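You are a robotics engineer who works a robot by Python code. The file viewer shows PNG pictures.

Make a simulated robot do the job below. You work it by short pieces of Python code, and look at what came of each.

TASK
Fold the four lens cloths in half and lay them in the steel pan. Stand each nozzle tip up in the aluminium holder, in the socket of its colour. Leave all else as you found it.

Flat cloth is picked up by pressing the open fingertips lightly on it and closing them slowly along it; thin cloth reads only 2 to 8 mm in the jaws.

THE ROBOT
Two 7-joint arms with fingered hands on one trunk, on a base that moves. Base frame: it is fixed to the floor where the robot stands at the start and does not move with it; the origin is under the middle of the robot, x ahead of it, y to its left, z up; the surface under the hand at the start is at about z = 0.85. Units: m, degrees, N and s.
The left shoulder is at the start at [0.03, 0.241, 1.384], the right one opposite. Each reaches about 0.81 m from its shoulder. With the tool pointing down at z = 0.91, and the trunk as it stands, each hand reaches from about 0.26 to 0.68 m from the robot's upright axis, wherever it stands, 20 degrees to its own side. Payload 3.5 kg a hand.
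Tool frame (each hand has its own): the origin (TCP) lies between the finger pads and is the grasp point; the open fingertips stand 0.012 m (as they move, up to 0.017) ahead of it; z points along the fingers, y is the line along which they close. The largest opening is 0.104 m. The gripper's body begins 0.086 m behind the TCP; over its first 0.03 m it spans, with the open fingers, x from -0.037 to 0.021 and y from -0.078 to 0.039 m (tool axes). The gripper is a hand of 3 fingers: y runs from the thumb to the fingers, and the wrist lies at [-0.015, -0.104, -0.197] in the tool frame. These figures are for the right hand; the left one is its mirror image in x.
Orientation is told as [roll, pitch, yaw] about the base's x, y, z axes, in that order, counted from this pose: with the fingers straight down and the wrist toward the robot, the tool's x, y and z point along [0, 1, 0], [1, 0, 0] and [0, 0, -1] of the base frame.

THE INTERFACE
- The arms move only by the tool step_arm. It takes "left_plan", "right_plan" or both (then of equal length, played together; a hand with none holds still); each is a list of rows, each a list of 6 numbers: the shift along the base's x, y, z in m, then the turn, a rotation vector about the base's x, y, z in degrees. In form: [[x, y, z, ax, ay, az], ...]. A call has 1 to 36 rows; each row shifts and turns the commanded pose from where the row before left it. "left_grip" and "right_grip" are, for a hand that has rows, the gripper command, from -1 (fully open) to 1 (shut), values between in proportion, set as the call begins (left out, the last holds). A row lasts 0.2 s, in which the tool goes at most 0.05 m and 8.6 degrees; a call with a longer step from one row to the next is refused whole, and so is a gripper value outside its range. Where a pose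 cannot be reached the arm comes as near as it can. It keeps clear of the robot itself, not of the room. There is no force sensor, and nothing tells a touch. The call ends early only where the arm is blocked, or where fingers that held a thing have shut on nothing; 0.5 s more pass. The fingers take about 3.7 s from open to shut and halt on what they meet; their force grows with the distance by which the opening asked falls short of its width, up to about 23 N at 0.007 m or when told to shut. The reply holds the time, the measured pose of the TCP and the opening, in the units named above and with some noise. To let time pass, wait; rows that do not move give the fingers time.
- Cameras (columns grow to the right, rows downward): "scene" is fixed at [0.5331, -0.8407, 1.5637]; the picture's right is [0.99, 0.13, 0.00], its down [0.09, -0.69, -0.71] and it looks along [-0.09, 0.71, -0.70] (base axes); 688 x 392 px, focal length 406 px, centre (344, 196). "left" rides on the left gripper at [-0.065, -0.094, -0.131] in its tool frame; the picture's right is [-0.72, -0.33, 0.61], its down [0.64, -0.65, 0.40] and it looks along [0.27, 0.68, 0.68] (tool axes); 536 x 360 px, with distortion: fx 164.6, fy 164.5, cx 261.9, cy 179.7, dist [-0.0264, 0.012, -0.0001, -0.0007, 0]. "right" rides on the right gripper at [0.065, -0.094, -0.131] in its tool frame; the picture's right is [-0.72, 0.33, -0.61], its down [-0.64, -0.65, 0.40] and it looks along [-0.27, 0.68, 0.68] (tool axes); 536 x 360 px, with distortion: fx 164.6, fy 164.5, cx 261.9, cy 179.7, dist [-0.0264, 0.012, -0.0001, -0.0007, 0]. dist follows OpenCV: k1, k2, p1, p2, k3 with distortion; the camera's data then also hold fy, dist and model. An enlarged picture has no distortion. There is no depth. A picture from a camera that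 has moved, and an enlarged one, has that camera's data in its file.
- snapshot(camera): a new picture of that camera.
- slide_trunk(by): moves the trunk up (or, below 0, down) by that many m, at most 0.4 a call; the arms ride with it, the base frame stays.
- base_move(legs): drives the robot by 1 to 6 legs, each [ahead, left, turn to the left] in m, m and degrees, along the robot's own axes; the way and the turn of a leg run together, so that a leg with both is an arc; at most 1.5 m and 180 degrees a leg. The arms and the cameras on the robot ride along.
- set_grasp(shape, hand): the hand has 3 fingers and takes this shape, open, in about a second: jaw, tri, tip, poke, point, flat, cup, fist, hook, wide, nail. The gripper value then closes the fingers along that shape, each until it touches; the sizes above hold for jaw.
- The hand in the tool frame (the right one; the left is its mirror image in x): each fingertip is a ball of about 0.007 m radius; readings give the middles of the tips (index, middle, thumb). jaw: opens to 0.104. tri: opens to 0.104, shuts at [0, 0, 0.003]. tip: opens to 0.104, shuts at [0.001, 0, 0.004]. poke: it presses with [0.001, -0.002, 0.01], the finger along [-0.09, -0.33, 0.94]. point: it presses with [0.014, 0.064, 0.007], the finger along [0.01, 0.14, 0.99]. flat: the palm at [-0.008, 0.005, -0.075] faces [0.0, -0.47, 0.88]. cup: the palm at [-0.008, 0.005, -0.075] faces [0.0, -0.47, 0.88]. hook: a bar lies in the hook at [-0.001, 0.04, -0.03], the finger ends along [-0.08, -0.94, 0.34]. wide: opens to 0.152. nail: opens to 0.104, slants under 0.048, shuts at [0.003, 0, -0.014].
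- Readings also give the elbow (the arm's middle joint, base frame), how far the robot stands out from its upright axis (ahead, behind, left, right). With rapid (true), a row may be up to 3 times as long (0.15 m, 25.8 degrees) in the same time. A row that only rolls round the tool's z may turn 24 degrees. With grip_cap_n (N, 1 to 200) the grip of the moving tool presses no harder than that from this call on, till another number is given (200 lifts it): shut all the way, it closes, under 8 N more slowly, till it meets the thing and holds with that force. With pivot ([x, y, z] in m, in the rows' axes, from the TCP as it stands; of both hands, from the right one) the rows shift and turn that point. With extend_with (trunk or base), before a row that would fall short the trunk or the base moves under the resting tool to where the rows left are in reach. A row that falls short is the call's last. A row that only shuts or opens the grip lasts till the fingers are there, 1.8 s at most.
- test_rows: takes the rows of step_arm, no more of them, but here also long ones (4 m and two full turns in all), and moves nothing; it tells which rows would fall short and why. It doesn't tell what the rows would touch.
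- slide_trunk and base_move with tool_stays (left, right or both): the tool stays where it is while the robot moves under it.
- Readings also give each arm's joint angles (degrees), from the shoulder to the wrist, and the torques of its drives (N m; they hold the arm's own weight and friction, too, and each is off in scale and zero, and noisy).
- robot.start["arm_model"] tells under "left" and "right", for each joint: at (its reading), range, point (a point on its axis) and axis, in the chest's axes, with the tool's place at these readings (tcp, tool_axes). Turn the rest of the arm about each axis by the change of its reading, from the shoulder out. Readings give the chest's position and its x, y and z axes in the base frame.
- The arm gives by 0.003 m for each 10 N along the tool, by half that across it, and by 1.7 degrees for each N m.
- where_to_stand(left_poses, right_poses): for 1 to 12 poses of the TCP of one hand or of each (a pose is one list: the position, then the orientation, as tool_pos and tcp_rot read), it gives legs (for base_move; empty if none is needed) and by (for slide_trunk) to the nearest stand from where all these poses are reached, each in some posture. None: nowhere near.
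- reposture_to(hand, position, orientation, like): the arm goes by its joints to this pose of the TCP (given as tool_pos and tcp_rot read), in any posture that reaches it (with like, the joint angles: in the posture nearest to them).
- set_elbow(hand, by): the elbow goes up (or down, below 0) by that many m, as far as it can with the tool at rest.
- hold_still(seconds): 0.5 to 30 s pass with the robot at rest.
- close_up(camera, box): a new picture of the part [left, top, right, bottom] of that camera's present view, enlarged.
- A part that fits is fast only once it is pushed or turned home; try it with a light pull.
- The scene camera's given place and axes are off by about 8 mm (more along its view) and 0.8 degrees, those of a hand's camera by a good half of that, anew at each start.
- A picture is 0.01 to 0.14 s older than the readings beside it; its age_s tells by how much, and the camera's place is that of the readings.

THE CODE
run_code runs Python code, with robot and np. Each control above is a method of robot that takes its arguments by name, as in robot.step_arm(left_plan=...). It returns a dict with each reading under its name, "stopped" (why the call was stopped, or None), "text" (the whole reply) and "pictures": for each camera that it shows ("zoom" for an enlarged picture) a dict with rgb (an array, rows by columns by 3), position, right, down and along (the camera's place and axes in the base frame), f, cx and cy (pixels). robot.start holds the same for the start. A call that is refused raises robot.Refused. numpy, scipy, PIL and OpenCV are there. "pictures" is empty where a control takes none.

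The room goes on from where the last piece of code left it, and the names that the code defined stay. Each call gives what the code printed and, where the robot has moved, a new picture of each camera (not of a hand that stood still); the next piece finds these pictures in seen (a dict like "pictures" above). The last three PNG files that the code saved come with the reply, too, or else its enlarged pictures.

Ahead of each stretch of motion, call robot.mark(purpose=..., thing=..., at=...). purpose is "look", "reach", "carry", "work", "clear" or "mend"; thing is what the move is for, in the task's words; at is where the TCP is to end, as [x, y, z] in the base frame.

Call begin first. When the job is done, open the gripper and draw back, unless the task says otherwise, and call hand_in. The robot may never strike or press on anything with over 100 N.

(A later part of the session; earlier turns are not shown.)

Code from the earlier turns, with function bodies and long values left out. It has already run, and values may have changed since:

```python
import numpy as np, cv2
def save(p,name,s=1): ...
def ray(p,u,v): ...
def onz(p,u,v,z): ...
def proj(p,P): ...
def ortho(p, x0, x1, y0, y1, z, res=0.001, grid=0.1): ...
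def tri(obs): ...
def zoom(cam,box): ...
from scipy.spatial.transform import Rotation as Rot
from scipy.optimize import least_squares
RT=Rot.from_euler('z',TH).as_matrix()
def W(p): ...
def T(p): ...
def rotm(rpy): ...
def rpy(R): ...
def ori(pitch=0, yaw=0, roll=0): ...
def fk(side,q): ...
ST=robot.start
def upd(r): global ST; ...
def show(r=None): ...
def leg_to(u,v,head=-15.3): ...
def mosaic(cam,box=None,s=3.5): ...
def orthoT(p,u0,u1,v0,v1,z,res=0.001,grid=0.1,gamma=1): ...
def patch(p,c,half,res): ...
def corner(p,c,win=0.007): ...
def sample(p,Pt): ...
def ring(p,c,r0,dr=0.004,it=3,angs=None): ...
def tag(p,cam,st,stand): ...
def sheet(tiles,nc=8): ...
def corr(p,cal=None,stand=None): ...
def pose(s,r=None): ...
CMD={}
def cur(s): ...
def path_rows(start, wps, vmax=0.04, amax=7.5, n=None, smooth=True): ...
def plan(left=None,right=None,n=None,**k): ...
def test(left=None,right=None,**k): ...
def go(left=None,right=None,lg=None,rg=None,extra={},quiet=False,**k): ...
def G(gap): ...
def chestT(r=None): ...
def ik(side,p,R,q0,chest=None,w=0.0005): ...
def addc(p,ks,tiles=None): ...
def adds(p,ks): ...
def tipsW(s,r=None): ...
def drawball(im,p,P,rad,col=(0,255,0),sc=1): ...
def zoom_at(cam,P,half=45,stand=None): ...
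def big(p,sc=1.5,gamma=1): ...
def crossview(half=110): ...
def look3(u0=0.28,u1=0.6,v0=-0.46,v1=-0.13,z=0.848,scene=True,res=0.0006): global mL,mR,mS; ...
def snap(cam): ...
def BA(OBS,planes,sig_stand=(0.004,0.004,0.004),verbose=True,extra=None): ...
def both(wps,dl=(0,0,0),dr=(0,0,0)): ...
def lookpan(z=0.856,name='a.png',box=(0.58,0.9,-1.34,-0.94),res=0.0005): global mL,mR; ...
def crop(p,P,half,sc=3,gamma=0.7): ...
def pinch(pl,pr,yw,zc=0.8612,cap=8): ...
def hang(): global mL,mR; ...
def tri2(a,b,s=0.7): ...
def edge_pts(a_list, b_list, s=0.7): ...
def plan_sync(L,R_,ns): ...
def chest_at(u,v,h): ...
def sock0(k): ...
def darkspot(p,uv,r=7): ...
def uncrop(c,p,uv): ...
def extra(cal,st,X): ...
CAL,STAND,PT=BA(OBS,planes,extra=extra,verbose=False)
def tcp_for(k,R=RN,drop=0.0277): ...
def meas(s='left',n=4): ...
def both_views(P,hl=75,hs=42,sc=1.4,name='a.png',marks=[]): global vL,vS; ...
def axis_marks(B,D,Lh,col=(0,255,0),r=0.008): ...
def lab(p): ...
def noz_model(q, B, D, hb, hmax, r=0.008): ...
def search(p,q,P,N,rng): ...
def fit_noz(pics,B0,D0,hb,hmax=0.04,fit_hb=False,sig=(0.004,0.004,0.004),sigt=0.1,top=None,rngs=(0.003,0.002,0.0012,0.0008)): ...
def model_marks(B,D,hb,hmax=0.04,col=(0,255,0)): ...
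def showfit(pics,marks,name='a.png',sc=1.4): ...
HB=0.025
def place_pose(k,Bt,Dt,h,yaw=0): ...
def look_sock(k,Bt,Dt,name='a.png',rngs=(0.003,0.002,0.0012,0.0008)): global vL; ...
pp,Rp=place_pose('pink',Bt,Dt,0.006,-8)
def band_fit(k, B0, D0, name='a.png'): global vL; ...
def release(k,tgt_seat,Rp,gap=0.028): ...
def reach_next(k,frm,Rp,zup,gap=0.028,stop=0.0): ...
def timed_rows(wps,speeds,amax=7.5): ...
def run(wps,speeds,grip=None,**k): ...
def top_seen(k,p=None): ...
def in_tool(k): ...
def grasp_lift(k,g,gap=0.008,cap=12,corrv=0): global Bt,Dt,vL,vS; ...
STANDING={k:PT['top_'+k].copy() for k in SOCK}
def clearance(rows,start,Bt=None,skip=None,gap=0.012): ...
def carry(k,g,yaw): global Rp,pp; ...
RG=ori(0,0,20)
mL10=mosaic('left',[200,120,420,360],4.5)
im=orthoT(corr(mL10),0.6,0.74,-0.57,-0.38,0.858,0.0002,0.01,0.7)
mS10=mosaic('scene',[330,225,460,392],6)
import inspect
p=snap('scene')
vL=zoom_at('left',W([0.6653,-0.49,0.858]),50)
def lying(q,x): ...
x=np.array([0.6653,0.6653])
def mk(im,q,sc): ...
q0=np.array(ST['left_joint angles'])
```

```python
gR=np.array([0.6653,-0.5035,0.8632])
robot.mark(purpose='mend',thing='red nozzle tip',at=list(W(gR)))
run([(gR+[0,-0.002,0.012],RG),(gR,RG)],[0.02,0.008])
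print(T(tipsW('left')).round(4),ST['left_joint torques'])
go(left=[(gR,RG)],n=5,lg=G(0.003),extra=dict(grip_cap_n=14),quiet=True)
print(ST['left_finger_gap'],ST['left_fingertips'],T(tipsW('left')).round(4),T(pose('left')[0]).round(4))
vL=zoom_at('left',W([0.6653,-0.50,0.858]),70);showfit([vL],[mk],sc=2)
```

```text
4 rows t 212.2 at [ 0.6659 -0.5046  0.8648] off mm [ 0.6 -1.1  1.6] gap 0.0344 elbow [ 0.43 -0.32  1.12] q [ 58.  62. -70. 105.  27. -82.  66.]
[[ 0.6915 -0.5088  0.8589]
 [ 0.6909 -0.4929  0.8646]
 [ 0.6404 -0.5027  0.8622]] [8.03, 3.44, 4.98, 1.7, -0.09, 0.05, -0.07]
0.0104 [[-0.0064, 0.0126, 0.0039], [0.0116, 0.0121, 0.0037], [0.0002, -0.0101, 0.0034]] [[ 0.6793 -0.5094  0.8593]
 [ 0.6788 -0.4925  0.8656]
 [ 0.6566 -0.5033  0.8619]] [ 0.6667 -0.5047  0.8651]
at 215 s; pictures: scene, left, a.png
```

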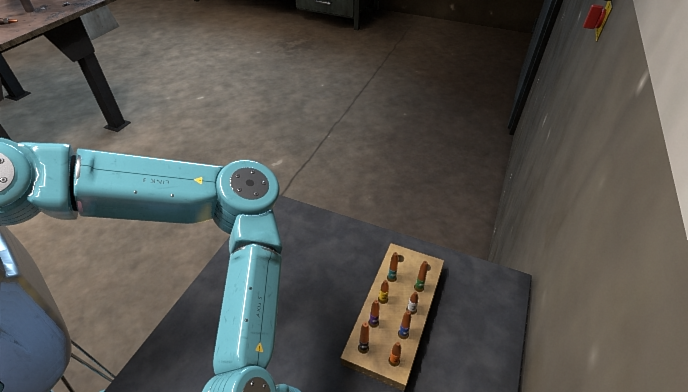

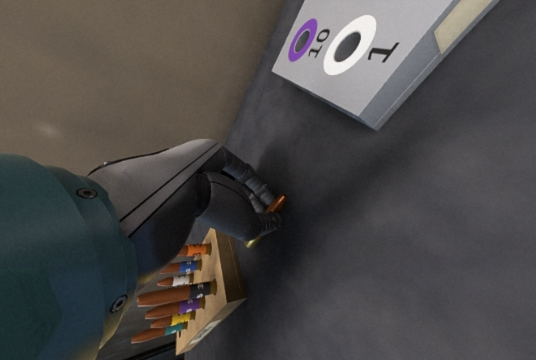

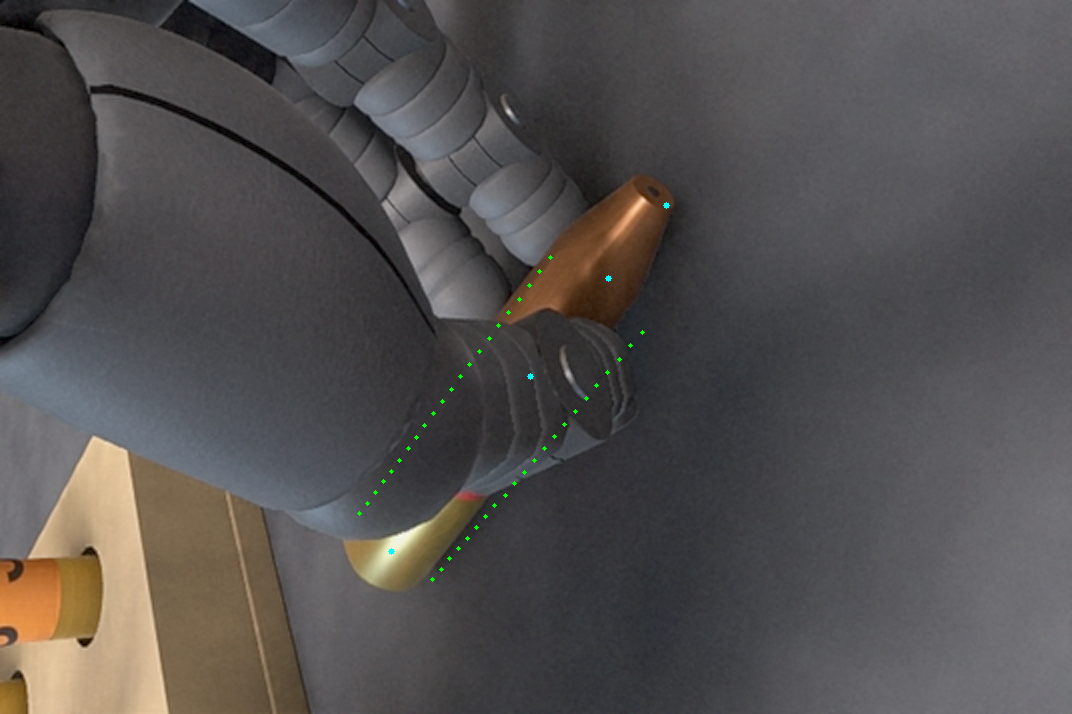

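```python
robot.mark(purpose='mend',thing='red nozzle tip',at=list(W(gR+[0,0,0.035])))
Pg=pose('left')
run([(gR+[0,0,0.012],RG),(gR+[0,0,0.035],RG)],[0.006,0.012])
print(ST['left_finger_gap'],ST['left_fingertips'])
p1,R1=pose('left')
vL=zoom_at('left',p1,70)
def mk2(im,q,sc):
    X=np.vstack([lying(q0_,[0.6675,0.6668])[0]]);X=(X-Pg[0])@Pg[1]@R1.T+p1
    for u in (proj(q,X)+.5)*sc-.5: cv2.circle(im,(int(round(u[0])),int(round(u[1]))),2,(0,255,0),-1)
q0_=corr(vL);q0_=dict(q0_);q0_['position']=q0_['position']-(p1-Pg[0])
showfit([vL],[mk2],sc=2)
vR=zoom_at('right',p1,60);save(big(vR,1.6,0.7),'b.png')
```

```text
4 rows t 215.9 at [ 0.6649 -0.5046  0.8979] off mm [-0.4 -1.1 -0.3] gap 0.0058 elbow [ 0.43 -0.31  1.13] q [ 60.  64. -68. 108.  30. -86.  64.]
0.0058 [[-0.0058, 0.0093, 0.0039], [0.0112, 0.0092, 0.003], [0.0001, -0.0081, 0.0021]]
at 216 s; pictures: scene, left, a.png, b.png
```

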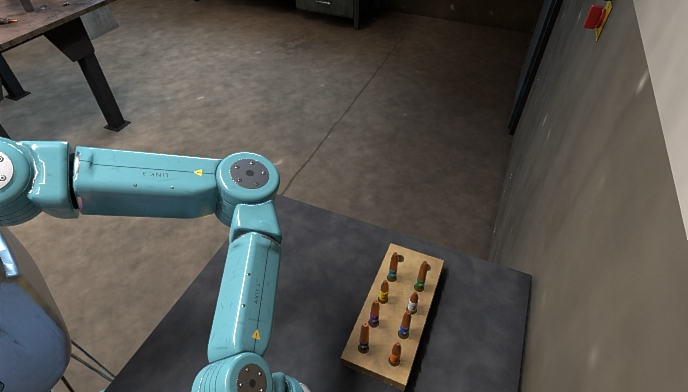

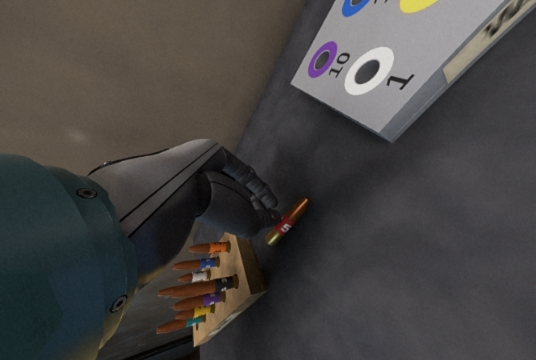

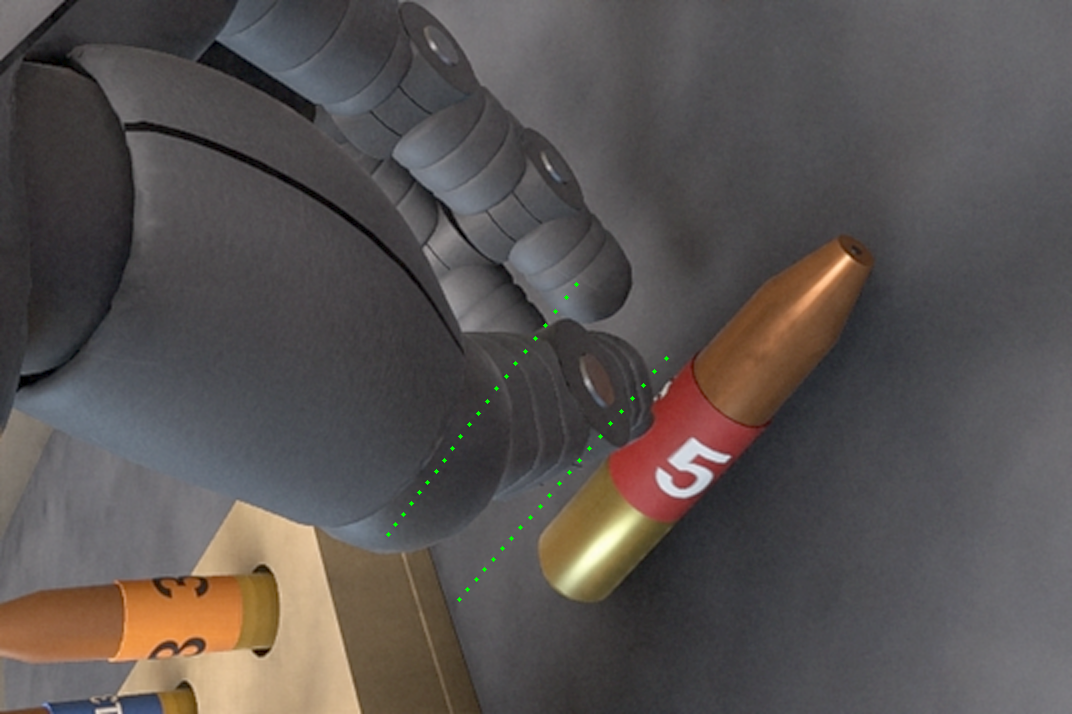

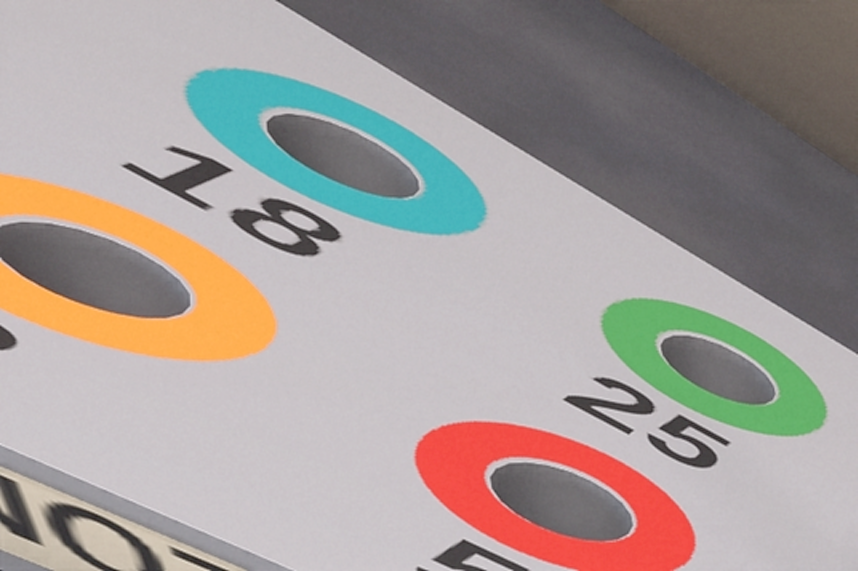

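```python
vL=zoom_at('left',W([0.6653,-0.487,0.858]),48);q=corr(vL)
B0=W([0.6665,-0.444,0.858]);D0=RT@np.array([0,-1.,0])
def fit_lying(vL,x0):
    q=corr(vL);x=np.array(x0,float)
    def un(x): return W([x[0],x[1],0.858]),RT@np.array([np.sin(x[2]),-np.cos(x[2]),0])
    for rng in(0.003,0.002,0.001):
        P,N,K=noz_model(q,*un(x),HB,0.045);uv,ok=search(vL,q,P,N,rng);t=proj(q,P+N*0.001)-proj(q,P);t/=np.linalg.norm(t,axis=1)[:,None]**2
        f=lambda x:((proj(q,noz_model(q,*un(x),HB,0.045)[0])-uv)*t).sum(1)*ok/0.15
        x=least_squares(f,x,loss='cauchy',x_scale=[1e-3,1e-3,0.02]).x
    return x,un(x),np.mean((np.abs(f(x))<2)&ok)
x,(B,D),ql=fit_lying(vL,[0.6665,-0.444,0]);print(x.round(4),np.degrees(x[2]),ql)
def mk3(im,q,sc):
    for h in(0.037,0.047,0.0695,0.084):
        u=(proj(q,B+D*h)+.5)*sc-.5;cv2.circle(im,(int(round(u[0])),int(round(u[1]))),3,(0,255,255),-1)
showfit([vL],[model_marks(B,D,HB,0.045),mk3],sc=2)
```

```text
[ 0.6651 -0.4453  0.0054] 0.3077372113307543 0.7738095238095238
at 216 s; pictures: a.png
```

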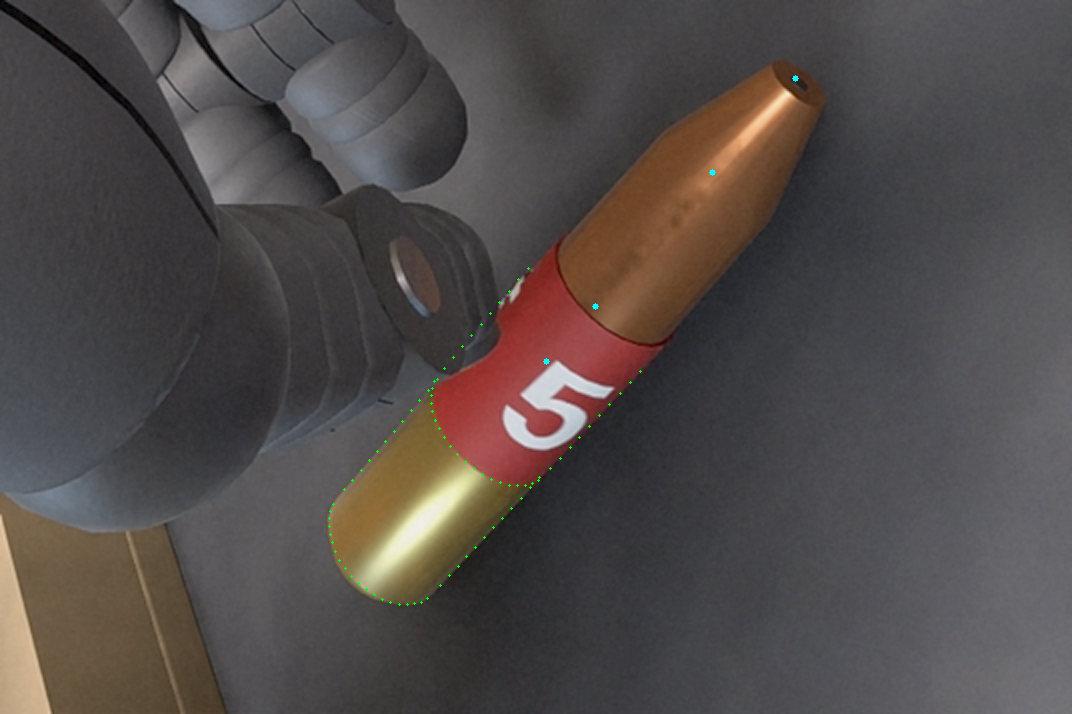

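```python
RG=ori(0,0,25)
robot.mark(purpose='mend',thing='red nozzle tip',at=list(W([0.6653,-0.488,0.863])))
r=upd(robot.set_grasp(shape='tip',hand='left'));print(r['left_finger_gap'],r['left_fingertips'],r['time_s'])
go(left=[([0.6655,-0.493,0.884],RG)],n=12,lg=G(0.03),extra=dict(grip_cap_n=200),quiet=True)
print(ST['left_finger_gap'],ST['left_fingertips'],T(tipsW('left')).round(4),T(pose('left')[0]).round(4))
vL=zoom_at('left',W([0.6653,-0.487,0.865]),75);showfit([vL],[model_marks(B,D,HB,0.045),mk3],sc=2)
```

```text
0.0947 [[-0.0009, 0.0552, 0.0043], [0.0101, -0.0041, -0.0456], [0.0, -0.0576, 0.0022]] 216.8
0.0299 [[0.0002, 0.0211, 0.0034], [0.0093, -0.0044, -0.0466], [-0.0003, -0.0228, 0.0029]] [[ 0.6869 -0.4917  0.8803]
 [ 0.6617 -0.5044  0.9296]
 [ 0.643  -0.4923  0.8808]] [ 0.6659 -0.4933  0.8834]
at 220 s; pictures: scene, left, a.png
```

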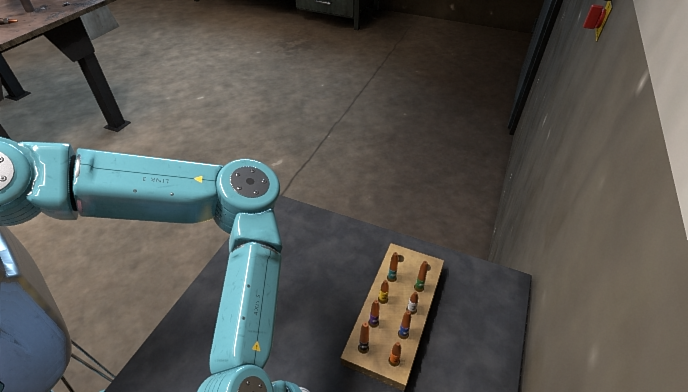

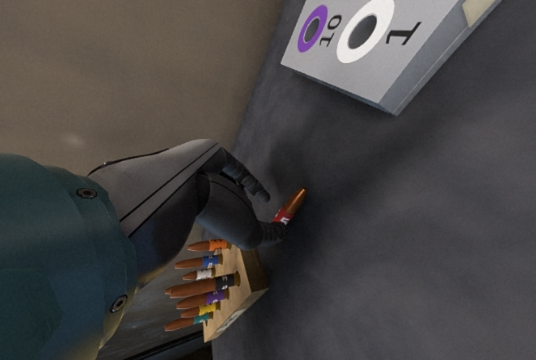

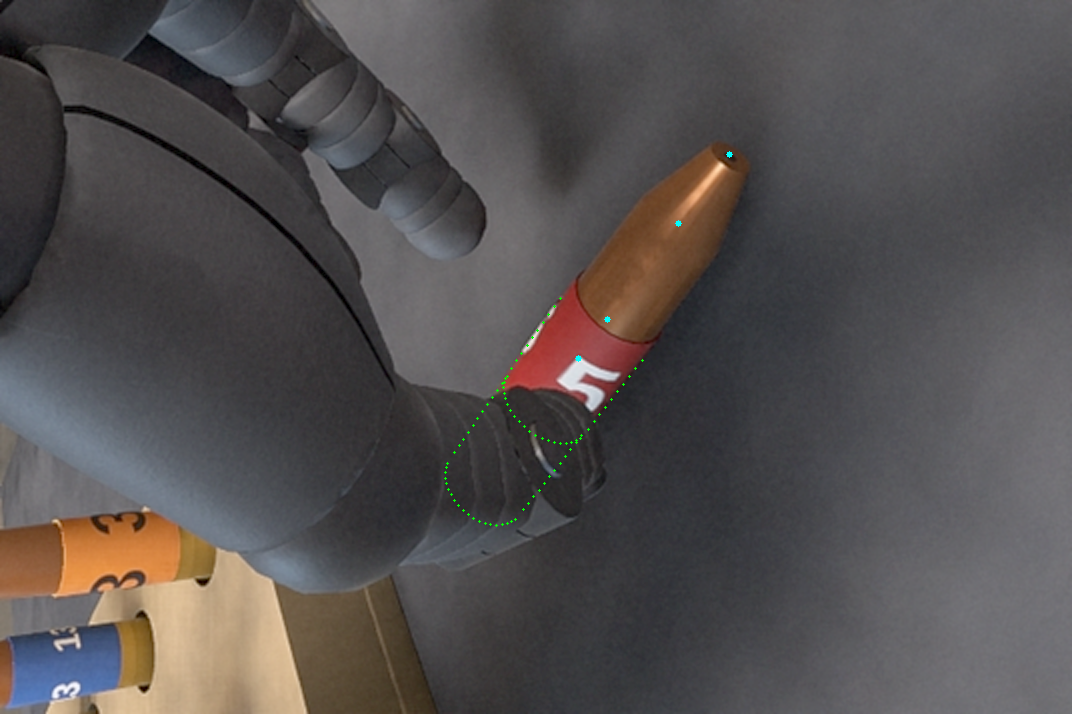

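```python
gR=np.array([0.6658,-0.4873,0.8615])
run([(gR+[0,0,0.007],RG),(gR,RG)],[0.016,0.007])
print(T(tipsW('left')).round(4))
go(left=[(gR,RG)],n=5,lg=1,extra=dict(grip_cap_n=12),quiet=True)
print(ST['left_finger_gap'],ST['left_fingertips'],T(tipsW('left')).round(4),T(pose('left')[0]).round(4))
Pg=pose('left')
v1=zoom_at('left',W([0.6653,-0.487,0.86]),60)
showfit([v1],[model_marks(B,D,HB,0.045),mk3],sc=2)
```

```text
3 rows t 220.5 at [ 0.666  -0.4881  0.8628] off mm [ 0.2 -0.8  1.3] gap 0.0299 elbow [ 0.43 -0.32  1.11] q [ 57.  62. -71. 104.  25. -85.  64.]
[[ 0.6868 -0.4854  0.8587]
 [ 0.6617 -0.4992  0.909 ]
 [ 0.6432 -0.4871  0.8601]]
0.0101 [[-0.0003, 0.0127, 0.0045], [0.009, -0.0026, -0.0567], [-0.0001, -0.0122, 0.002]] [[ 0.6795 -0.4861  0.8592]
 [ 0.6641 -0.5033  0.9186]
 [ 0.6546 -0.487   0.8615]] [ 0.6668 -0.4877  0.8634]
at 223 s; pictures: scene, left, a.png
```

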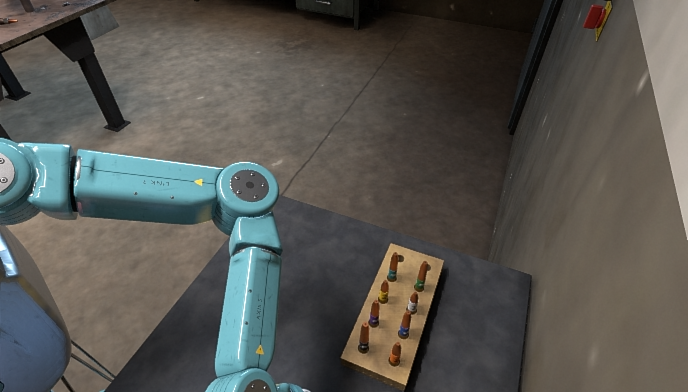

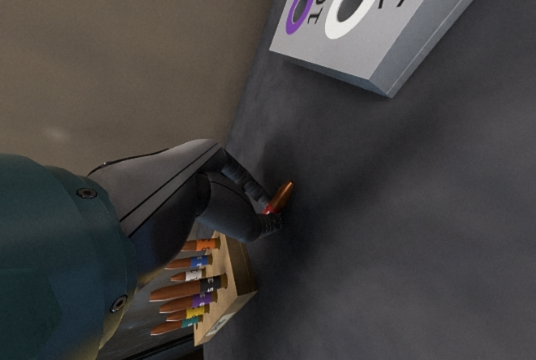

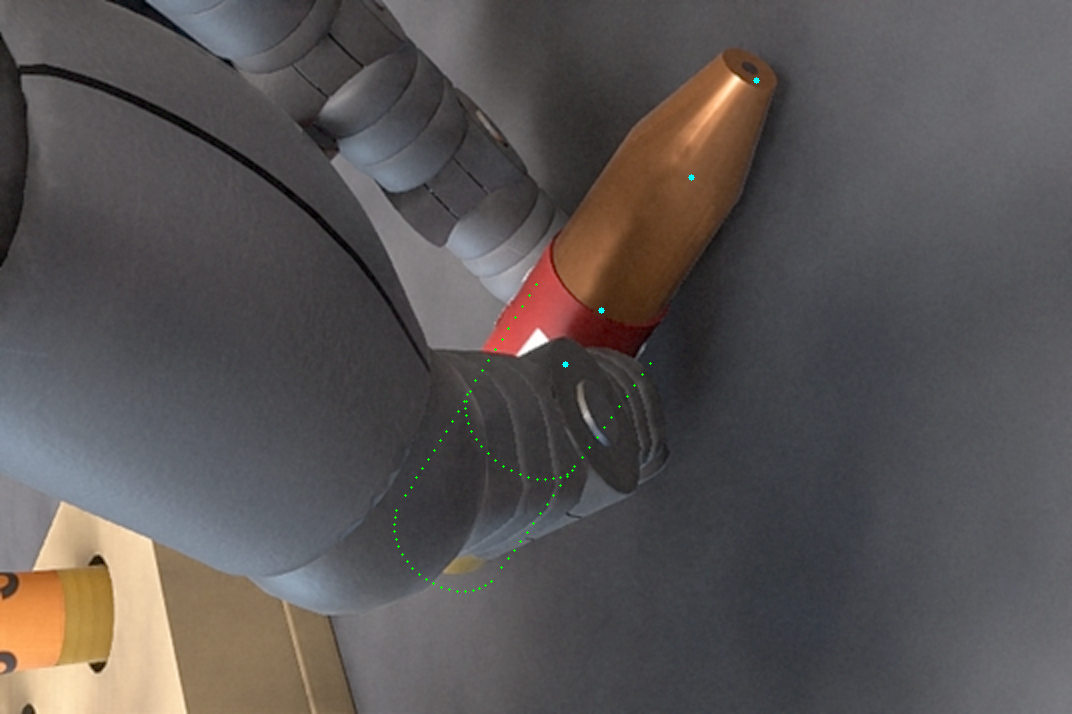

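```python
v1=zoom_at('left',W([0.667,-0.49,0.86]),36);q=corr(v1)
def mkt(im,q,sc):
    for P in tipsW('left')[[0,2]]:
        c=(proj(q,P)+.5)*sc-.5;r=0.007/((P-q['position'])@q['along'])*q['f']*sc
        cv2.circle(im,(int(c[0]),int(c[1])),int(r),(255,0,255),1);cv2.circle(im,(int(c[0]),int(c[1])),2,(255,0,255),-1)
B2=W([0.6668,-0.4453,0.858]);
def mk4(im,q,sc):
    for h,r in((0.047,0.0082),(0.0695,0.0074),(0.084,0.003)):
        an=np.linspace(0,2*np.pi,50);X=B2+D*h+r*(np.outer(np.cos(an),RT[:,0])+np.outer(np.sin(an),[0,0,1.]))
        for u in (proj(q,X)+.5)*sc-.5: cv2.circle(im,(int(round(u[0])),int(round(u[1]))),1,(0,255,255),-1)
showfit([v1],[mkt,mk4],sc=2)
print(ST['left_joint torques'],T(q['position']))
```

```text
[7.55, 2.88, 4.85, 2.28, 0.5, -0.07, -0.09] [ 0.57237391 -0.60150821  0.9613058 ]
at 223 s; pictures: a.png
```

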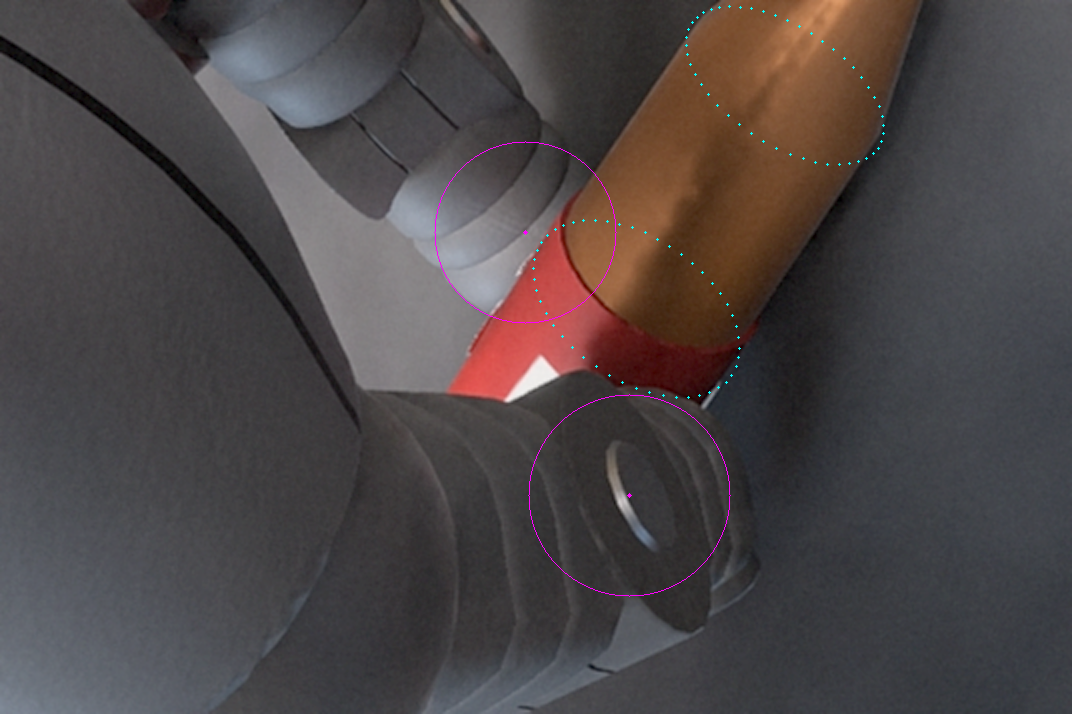

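```python
robot.mark(purpose='mend',thing='red nozzle tip',at=list(W(gR+[0,0,0.014])))
run([(gR+[0,0,0.014],RG)],[0.0047])
print(ST['left_finger_gap'],ST['left_fingertips'],ST['left_joint torques'])
p1,R1=pose('left');v2=zoom_at('left',p1+R1@Pg[1].T@(W([0.667,-0.49,0.86])-Pg[0]),50)
B2=p1+R1@Pg[1].T@(W([0.6668,-0.4453,0.858])-Pg[0])
showfit([v2],[mkt,mk4],sc=2)
```

```text
3 rows t 224.0 at [ 0.6652 -0.4881  0.8753] off mm [-0.6 -0.8 -0.2] gap 0.0113 elbow [ 0.43 -0.32  1.12] q [ 58.  62. -70. 105.  26. -87.  63.]
0.0113 [[-0.0013, 0.0121, 0.0035], [0.0086, -0.002, -0.0569], [-0.0009, -0.0139, 0.0028]] [10.25, 4.53, 6.38, 1.89, -0.68, -0.1, -0.04]
at 224 s; pictures: scene, left, a.png
```

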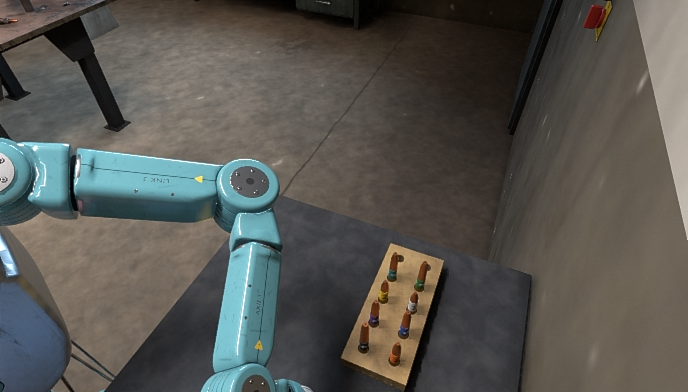

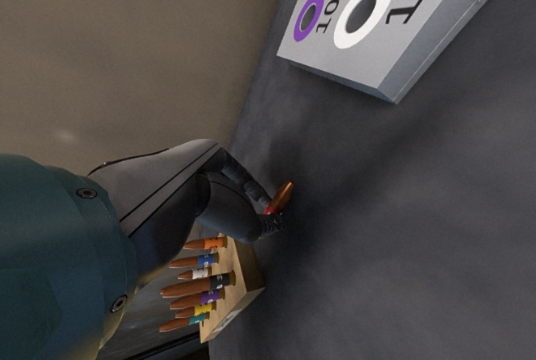

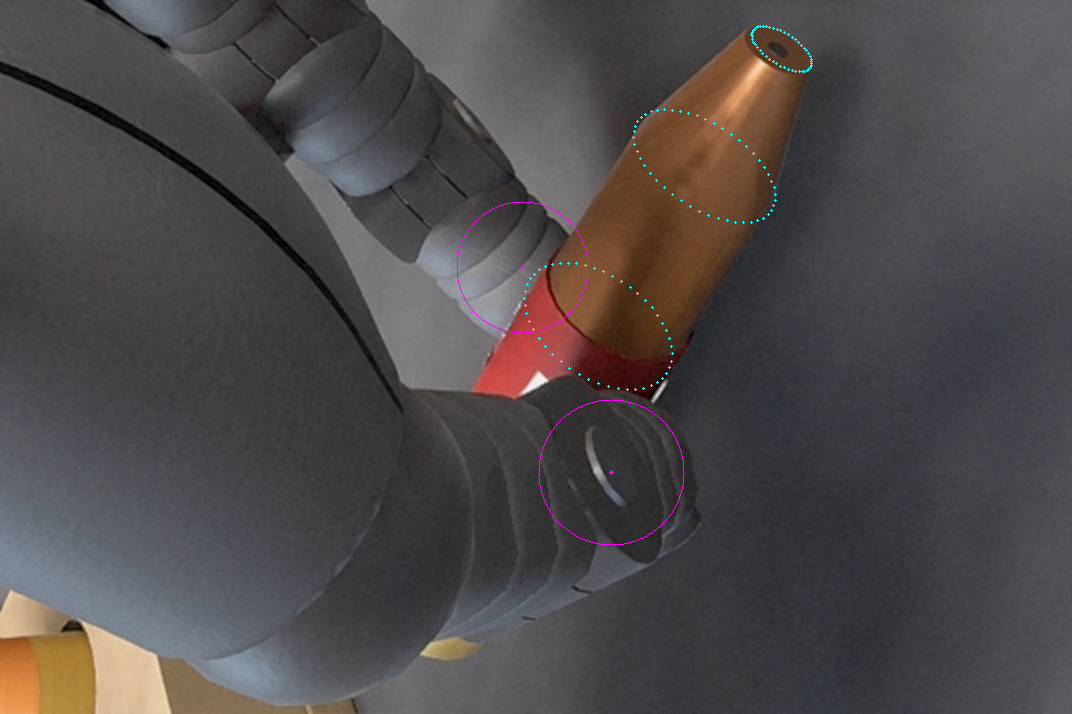

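```python
Bt=Pg[1].T@(W([0.6668,-0.4453,0.858])-Pg[0]);Dt=Pg[1].T@D
print(Bt,Dt)
def upright(Rn,Dt):
    d=Rn@Dt;ax=np.cross(d,[0,0,1.]);s=np.linalg.norm(ax);return Rot.from_rotvec(ax/s*np.arcsin(s)).as_matrix()@Rn
Rp=upright(ori(0,0,-65),Dt);pp=PT['s_red']+[0,0,0.014]-RT.T@(Rp@Bt);print(pp)
robot.mark(purpose='carry',thing='red nozzle tip',at=list(W(PT['s_red']+[0,0,0.026])))
L=[([0.666,-0.495,0.905],ori(0,0,20)),([0.670,-0.55,0.945],ori(0,0,0)),([0.682,-0.68,0.962],ori(0,0,-34)),([0.689,pp[1]+0.025,0.955],ori(0,0,-60)),(pp+[0,0.003,0.008],Rp),(pp,Rp)]
rows,_=timed_rows(L,[0.014,0.025,0.03,0.028,0.018,0.01],amax=6.5)
print(len(rows),robot.test_rows(left_plan=rows)['text'])
```

```text
[ 3.62494707e-02 -4.17560181e-05  2.26981301e-02] [-0.90776832  0.00537099 -0.41943752]
[ 0.69054519 -0.81251653  0.93421299]
17 every row is in reach
left fingertips at the last pose, as now bent (base frame): [[0.462, -0.974, 0.933], [0.465, -0.912, 0.95], [0.437, -0.966, 0.934]]
at 224 s; pictures: scene
```

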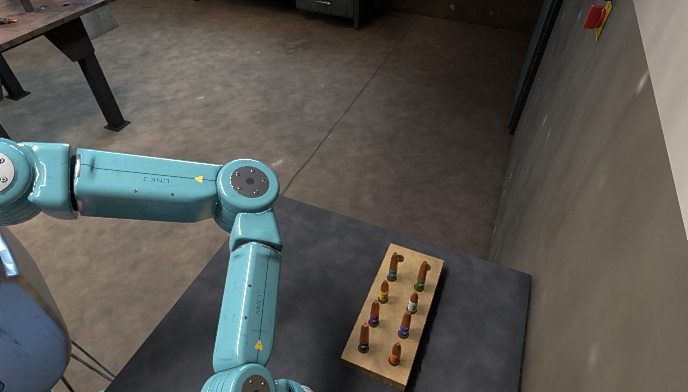

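```python
r=upd(robot.step_arm(left_plan=rows));CMD['left']=(W(pp),Rp)
p1,R1=pose('left');print(T(p1).round(4),ST['left_finger_gap'],ST['left_fingertips'],T(ST['left_elbow']).round(3),ST['left_joint angles'])
B0=p1+R1@Bt;D0=R1@Dt
vL=zoom_at('left',B0+D0*0.03,65);vR=zoom_at('right',B0+D0*0.02,45)
showfit([vL],[model_marks(B0,D0,HB,0.07)],'a.png',sc=2);showfit([vR],[model_marks(B0,D0,HB,0.07)],'b.png',sc=2)
p=snap('right');save(big(p,2,0.8),'c.png')
```

```text
[ 0.6902 -0.8134  0.9336] 0.0099 [[-0.002, 0.0119, 0.0041], [0.0092, -0.0017, -0.0594], [-0.0005, -0.0129, 0.0025]] [ 0.419 -0.404  1.025] [43.8, 39.4, -48.8, 87.3, 30.2, -20.2, 97.3]
at 228 s; pictures: scene, left, a.png, b.png, c.png
```

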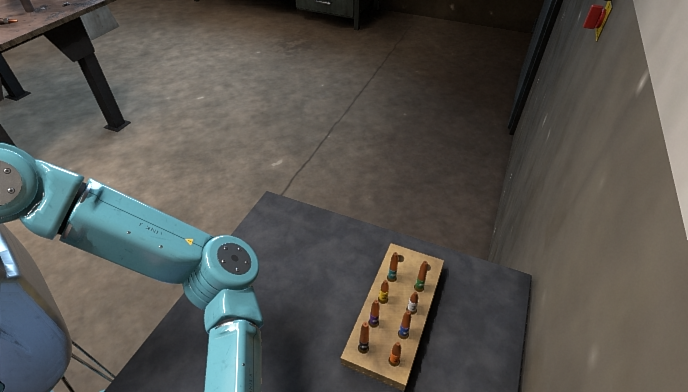

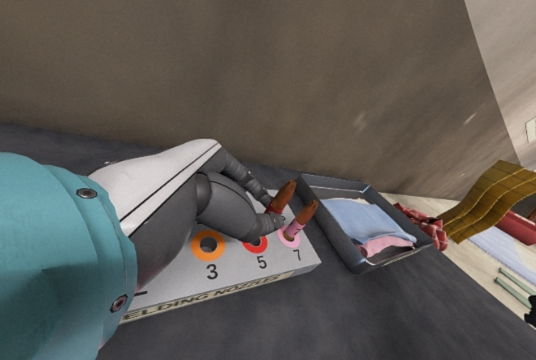

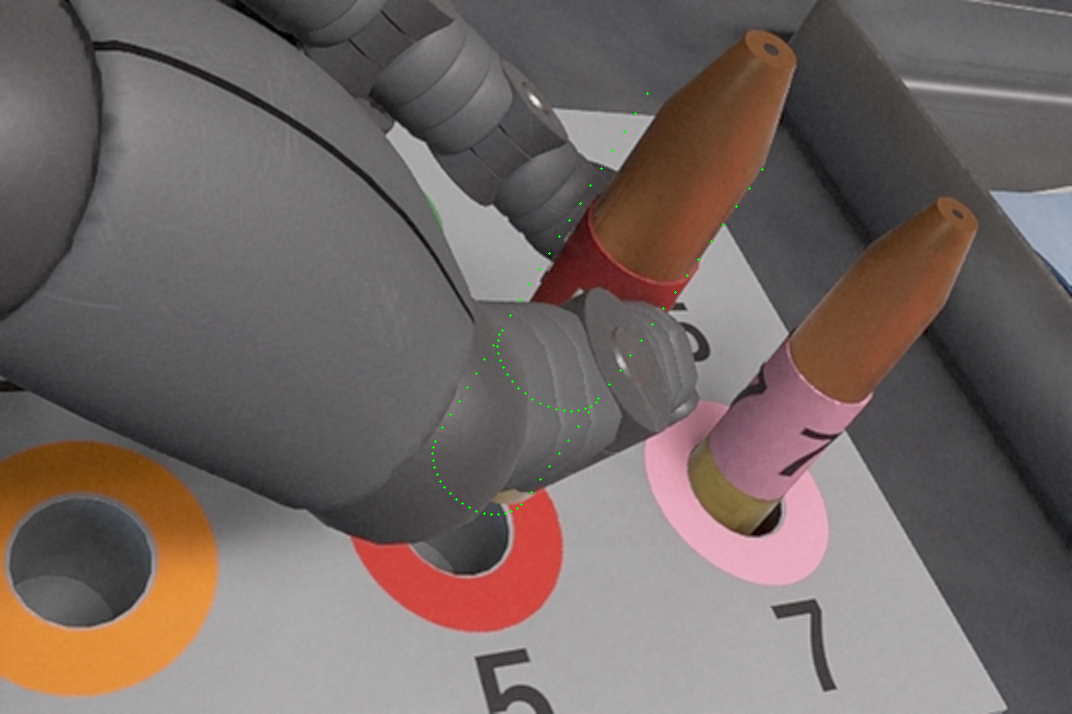

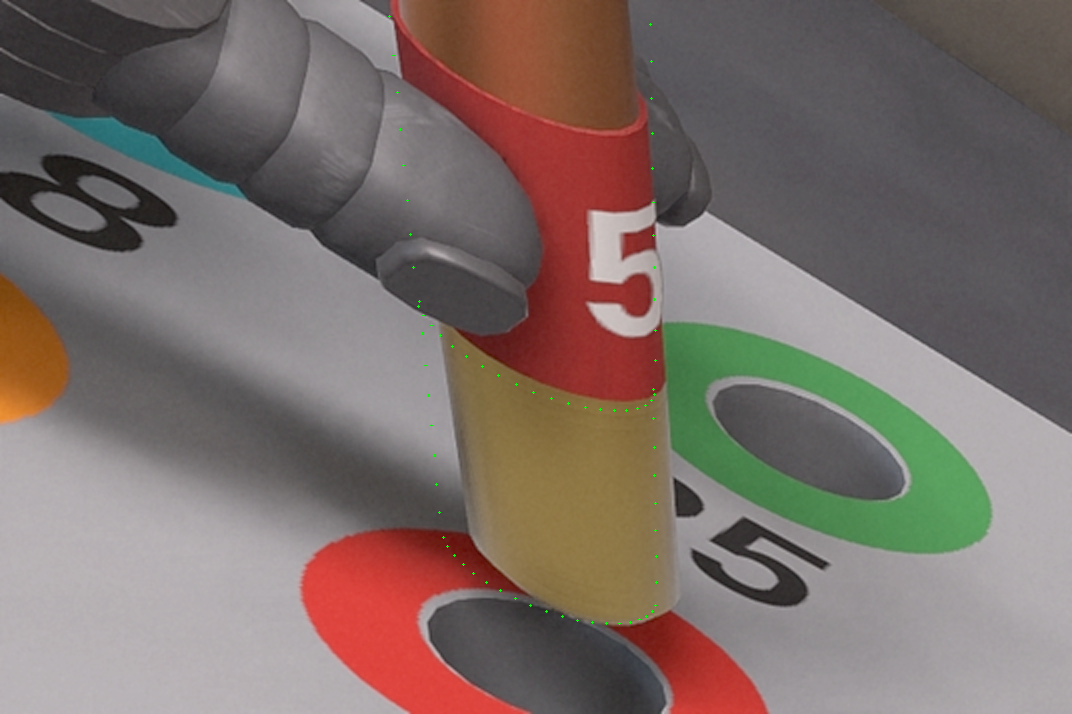

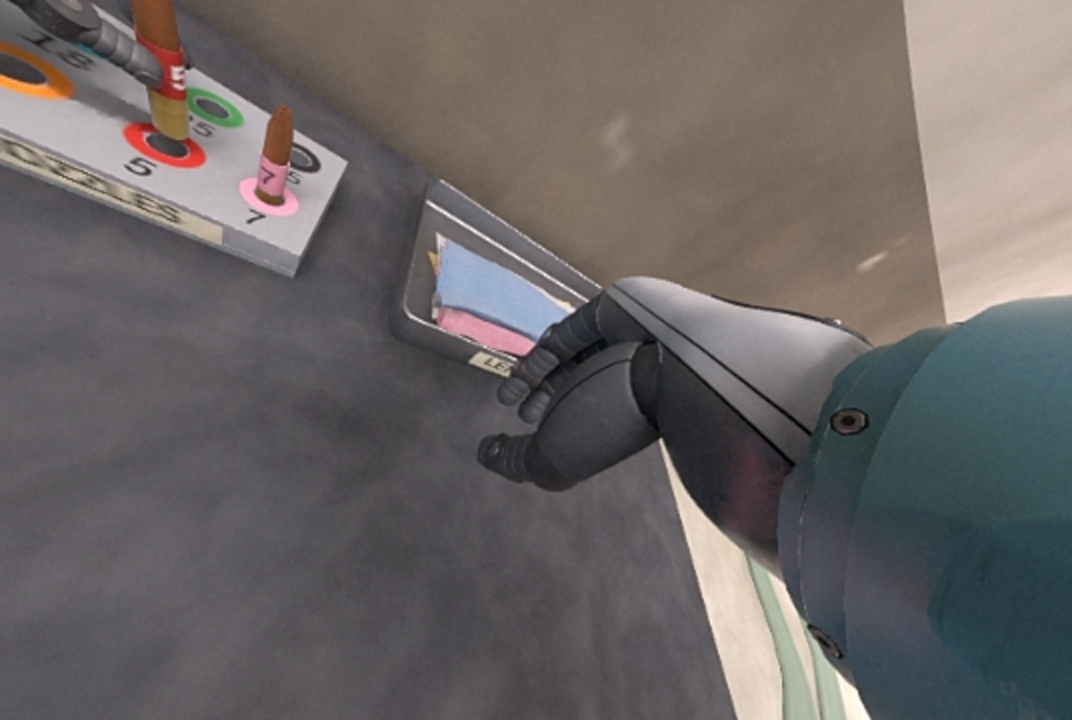

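```python
vR2=zoom_at('right',W(PT['s_red']+[0,0,0.015]),50)
for nm,p in(('R',vR2),('L',vL)):
    q=corr(p);d=T(q['position'])-PT['s_red'];az=np.degrees(np.arctan2(d[1],d[0]))
    uv,c,r_,qq=ring(q,PT['s_red'],0.0181,0.003,angs=az+(np.arange(-130,131,4) if nm=='R' else np.arange(-30,111,4)))
    print(nm,az,c,((c-PT['s_red'])*1000).round(2),r_,qq,T(q['position']))
```

```text
R -155.92271508590758 [ 0.69082604 -0.81781046  0.8777862 ] [0.09 0.11 0.  ] 0.018061506563254028 1.0 [ 0.44178218 -0.92915879  1.09908461]
L 133.01674636870362 [ 0.68972765 -0.81972702  0.8777862 ] [-1.   -1.81  0.  ] 0.018042248758473014 1.0 [ 0.59576637 -0.71613903  1.04673157]
at 228 s; pictures: 1400_zoom.png
```

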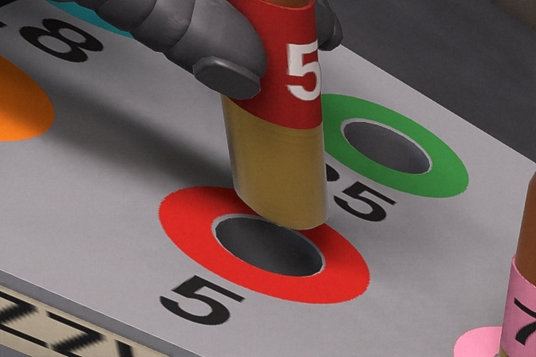

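```python
def shifted(p,dT):
    q=corr(p);q=dict(q);q['position']=q['position']+RT@np.array(dT);return q
def edges(q,B,D,segs,rims):
    c=q['position']-B;e1=c-D*(c@D);dist=np.linalg.norm(e1);e1/=dist;e2=np.cross(D,e1);P=[];N=[]
    for h0,h1,r,sides in segs:
        al=np.arccos(r/dist)
        for sg in sides:
            n=np.cos(al)*e1+sg*np.sin(al)*e2
            for h in np.linspace(h0,h1,14): P.append(B+D*h+r*n);N.append(n)
    for h,r in rims:
        al=np.arccos(r/dist)
        for a in np.linspace(-al*0.85,al*0.85,16):
            n=np.cos(a)*e1+np.sin(a)*e2;t=-np.sin(a)*e1+np.cos(a)*e2;X=B+D*h+r*n
            m=np.cross(t,X-q['position']);P.append(X);N.append(m/np.linalg.norm(m))
    return np.array(P),np.array(N)
def fit_red(vL,vR,dL,dR,B0,D0,rimR=True,h0=0.002):
    qL=shifted(vL,dL);qR=shifted(vR,dR);a=RT[:,0];b=RT[:,1]
    uvp=darkspot(vL,vL['pt'])
    def un(x): D=D0+x[3]*a+x[4]*b;return B0+x[:3],D/np.linalg.norm(D)
    def mod(x):
        B,D=un(x)
        return [edges(qL,B,D,[(0.056,0.067,0.0074+x[6],(1,-1))],[(0.051+x[5],0.0082)]),
                edges(qR,B,D,[(h0,0.023,0.008,(1,-1)),(0.054,0.06,0.0074+x[6],(1,-1))],([(0,0.008)] if rimR else [])+[(HB,0.0082),(0.051+x[5],0.0082)])]
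    x=np.zeros(8)
    for rng in(0.003,0.002,0.0012,0.0008):
        tg=[]
        for p,q,(P,N) in zip((vL,vR),(qL,qR),mod(x)):
            uv,ok=search(p,q,P,N,rng);t=proj(q,P+N*0.001)-proj(q,P);tg.append((uv,ok,t/np.linalg.norm(t,axis=1)[:,None]**2))
        def f(x):
            r=[((proj(q,P)-uv)*t).sum(1)*ok/0.15 for q,(P,N),(uv,ok,t) in zip((qL,qR),mod(x),tg)];B,D=un(x)
            r=np.concatenate(r);r=np.sign(r)*np.sqrt(4*np.log1p(r*r/4))
            return np.concatenate([r,(proj(qL,B+D*(0.084+x[7]))-uvp)/0.5,x/[0.004,0.004,0.003,0.1,0.1,0.002,0.0005,0.001]])
        x=least_squares(f,x,x_scale=[1e-3]*3+[0.02]*2+[1e-3]*3).x
    B,D=un(x);print('x',x.round(4),'inl',np.mean(np.abs(f(x))<1.7))
    ims=[]
    for p,q,(P,N) in zip((vL,vR),(qL,qR),mod(x)):
        im=big(p,1.5,0.7)
        for u in (proj(q,np.vstack([P,B+D*(0.084+x[7])]))+.5)*1.5-.5: cv2.circle(im,(int(round(u[0])),int(round(u[1]))),1,(0,255,0),-1)
        ims.append(im)
    h=min(i.shape[0] for i in ims);save(np.hstack([i[:h] for i in ims]),'a.png');return B,D
vL['pt']=(767/2,48/2)
vR=zoom_at('right',B0+D0*0.025,62)
Bf,Df=fit_red(vL,vR,[0.001,0.0018,0],[-0.0001,-0.0001,0],B0+RT@np.array([0.001,-0.001,0]),D0)
print('foot',T(Bf).round(4),'err mm',((PT['s_red']-T(Bf))*1000).round(1),'tilt',np.degrees(T(Df)[:2]).round(1))
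```

```text
x [ 0.001  -0.0005  0.0004 -0.0239  0.0333  0.0005 -0.0002 -0.0002] inl 0.8417721518987342
foot [ 0.6923 -0.82    0.8916] err mm [ -1.5   2.1 -13.8] tilt [-1.2  1.8]
at 228 s; pictures: a.png
```

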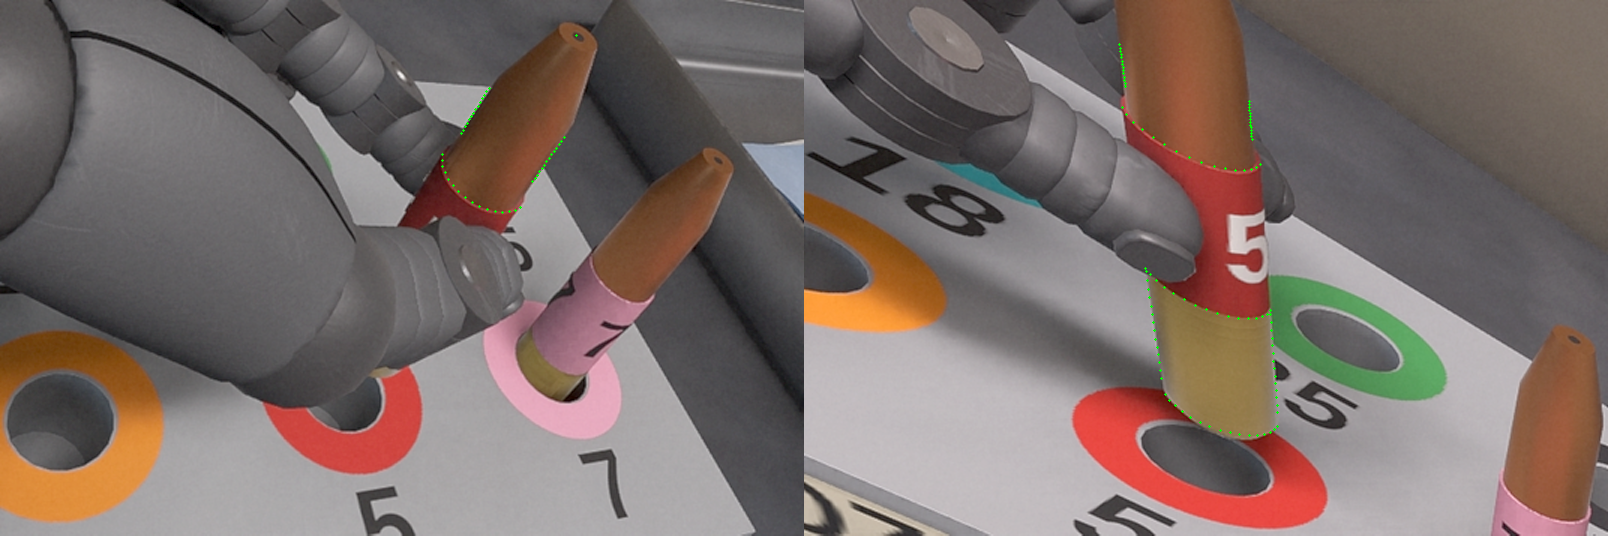

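```python
pc,Rc=cur('left');p1,R1=pose('left')
dR=Rot.from_rotvec(np.cross(Df,[0,0,1.])).as_matrix()
Rp=dR@Rc
def tcp_at(z): return T(pc+(W([*PT['s_red'][:2],z])-(p1+dR@(Bf-p1))))
seat=tcp_at(0.8625);print(tcp_at(0.884),seat)
robot.mark(purpose='carry',thing='red nozzle tip',at=list(W(seat)))
run([(tcp_at(0.886),Rp),(tcp_at(0.875),Rp),(seat,Rp)],[0.006,0.006,0.007])
print(ST['left_fingertips'],ST['left_joint torques'])
B0=W([*PT['s_red'][:2],0.8625]);D0=np.array([0,0,1.])
vL=zoom_at('left',B0+D0*0.045,65);vR=zoom_at('right',B0+D0*0.04,62)
ims=[]
for p,d in((vL,[0.001,0.0018,0]),(vR,[0,0,0])):
    q=shifted(p,d);im=big(p,1.5,0.7);P,N=edges(q,B0,D0,[(0.018,0.066,0.008,(1,-1))],[(HB,0.0082),(0.0515,0.0082)])
    for u in (proj(q,np.vstack([P,B0+D0*0.084]))+.5)*1.5-.5: cv2.circle(im,(int(round(u[0])),int(round(u[1]))),1,(0,255,0),-1)
    ims.append(im)
h=min(i.shape[0] for i in ims);save(np.hstack([i[:h] for i in ims]),'a.png')
```

```text
[ 0.68985242 -0.81178694  0.92685683] [ 0.68985242 -0.81178694  0.90535683]
5 rows t 229.2 at [ 0.6902 -0.8125  0.9057] off mm [ 0.4 -0.7  0.3] gap 0.0095 elbow [ 0.42 -0.41  1.02] q [ 44.  38. -50.  84.  31. -19.  96.]
[[-0.002, 0.0119, 0.0041], [0.0092, -0.0017, -0.0594], [-0.0005, -0.0129, 0.0025]] [12.18, 1.35, 5.93, 4.69, -0.12, 0.94, -0.11]
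at 229 s; pictures: scene, left, a.png
```

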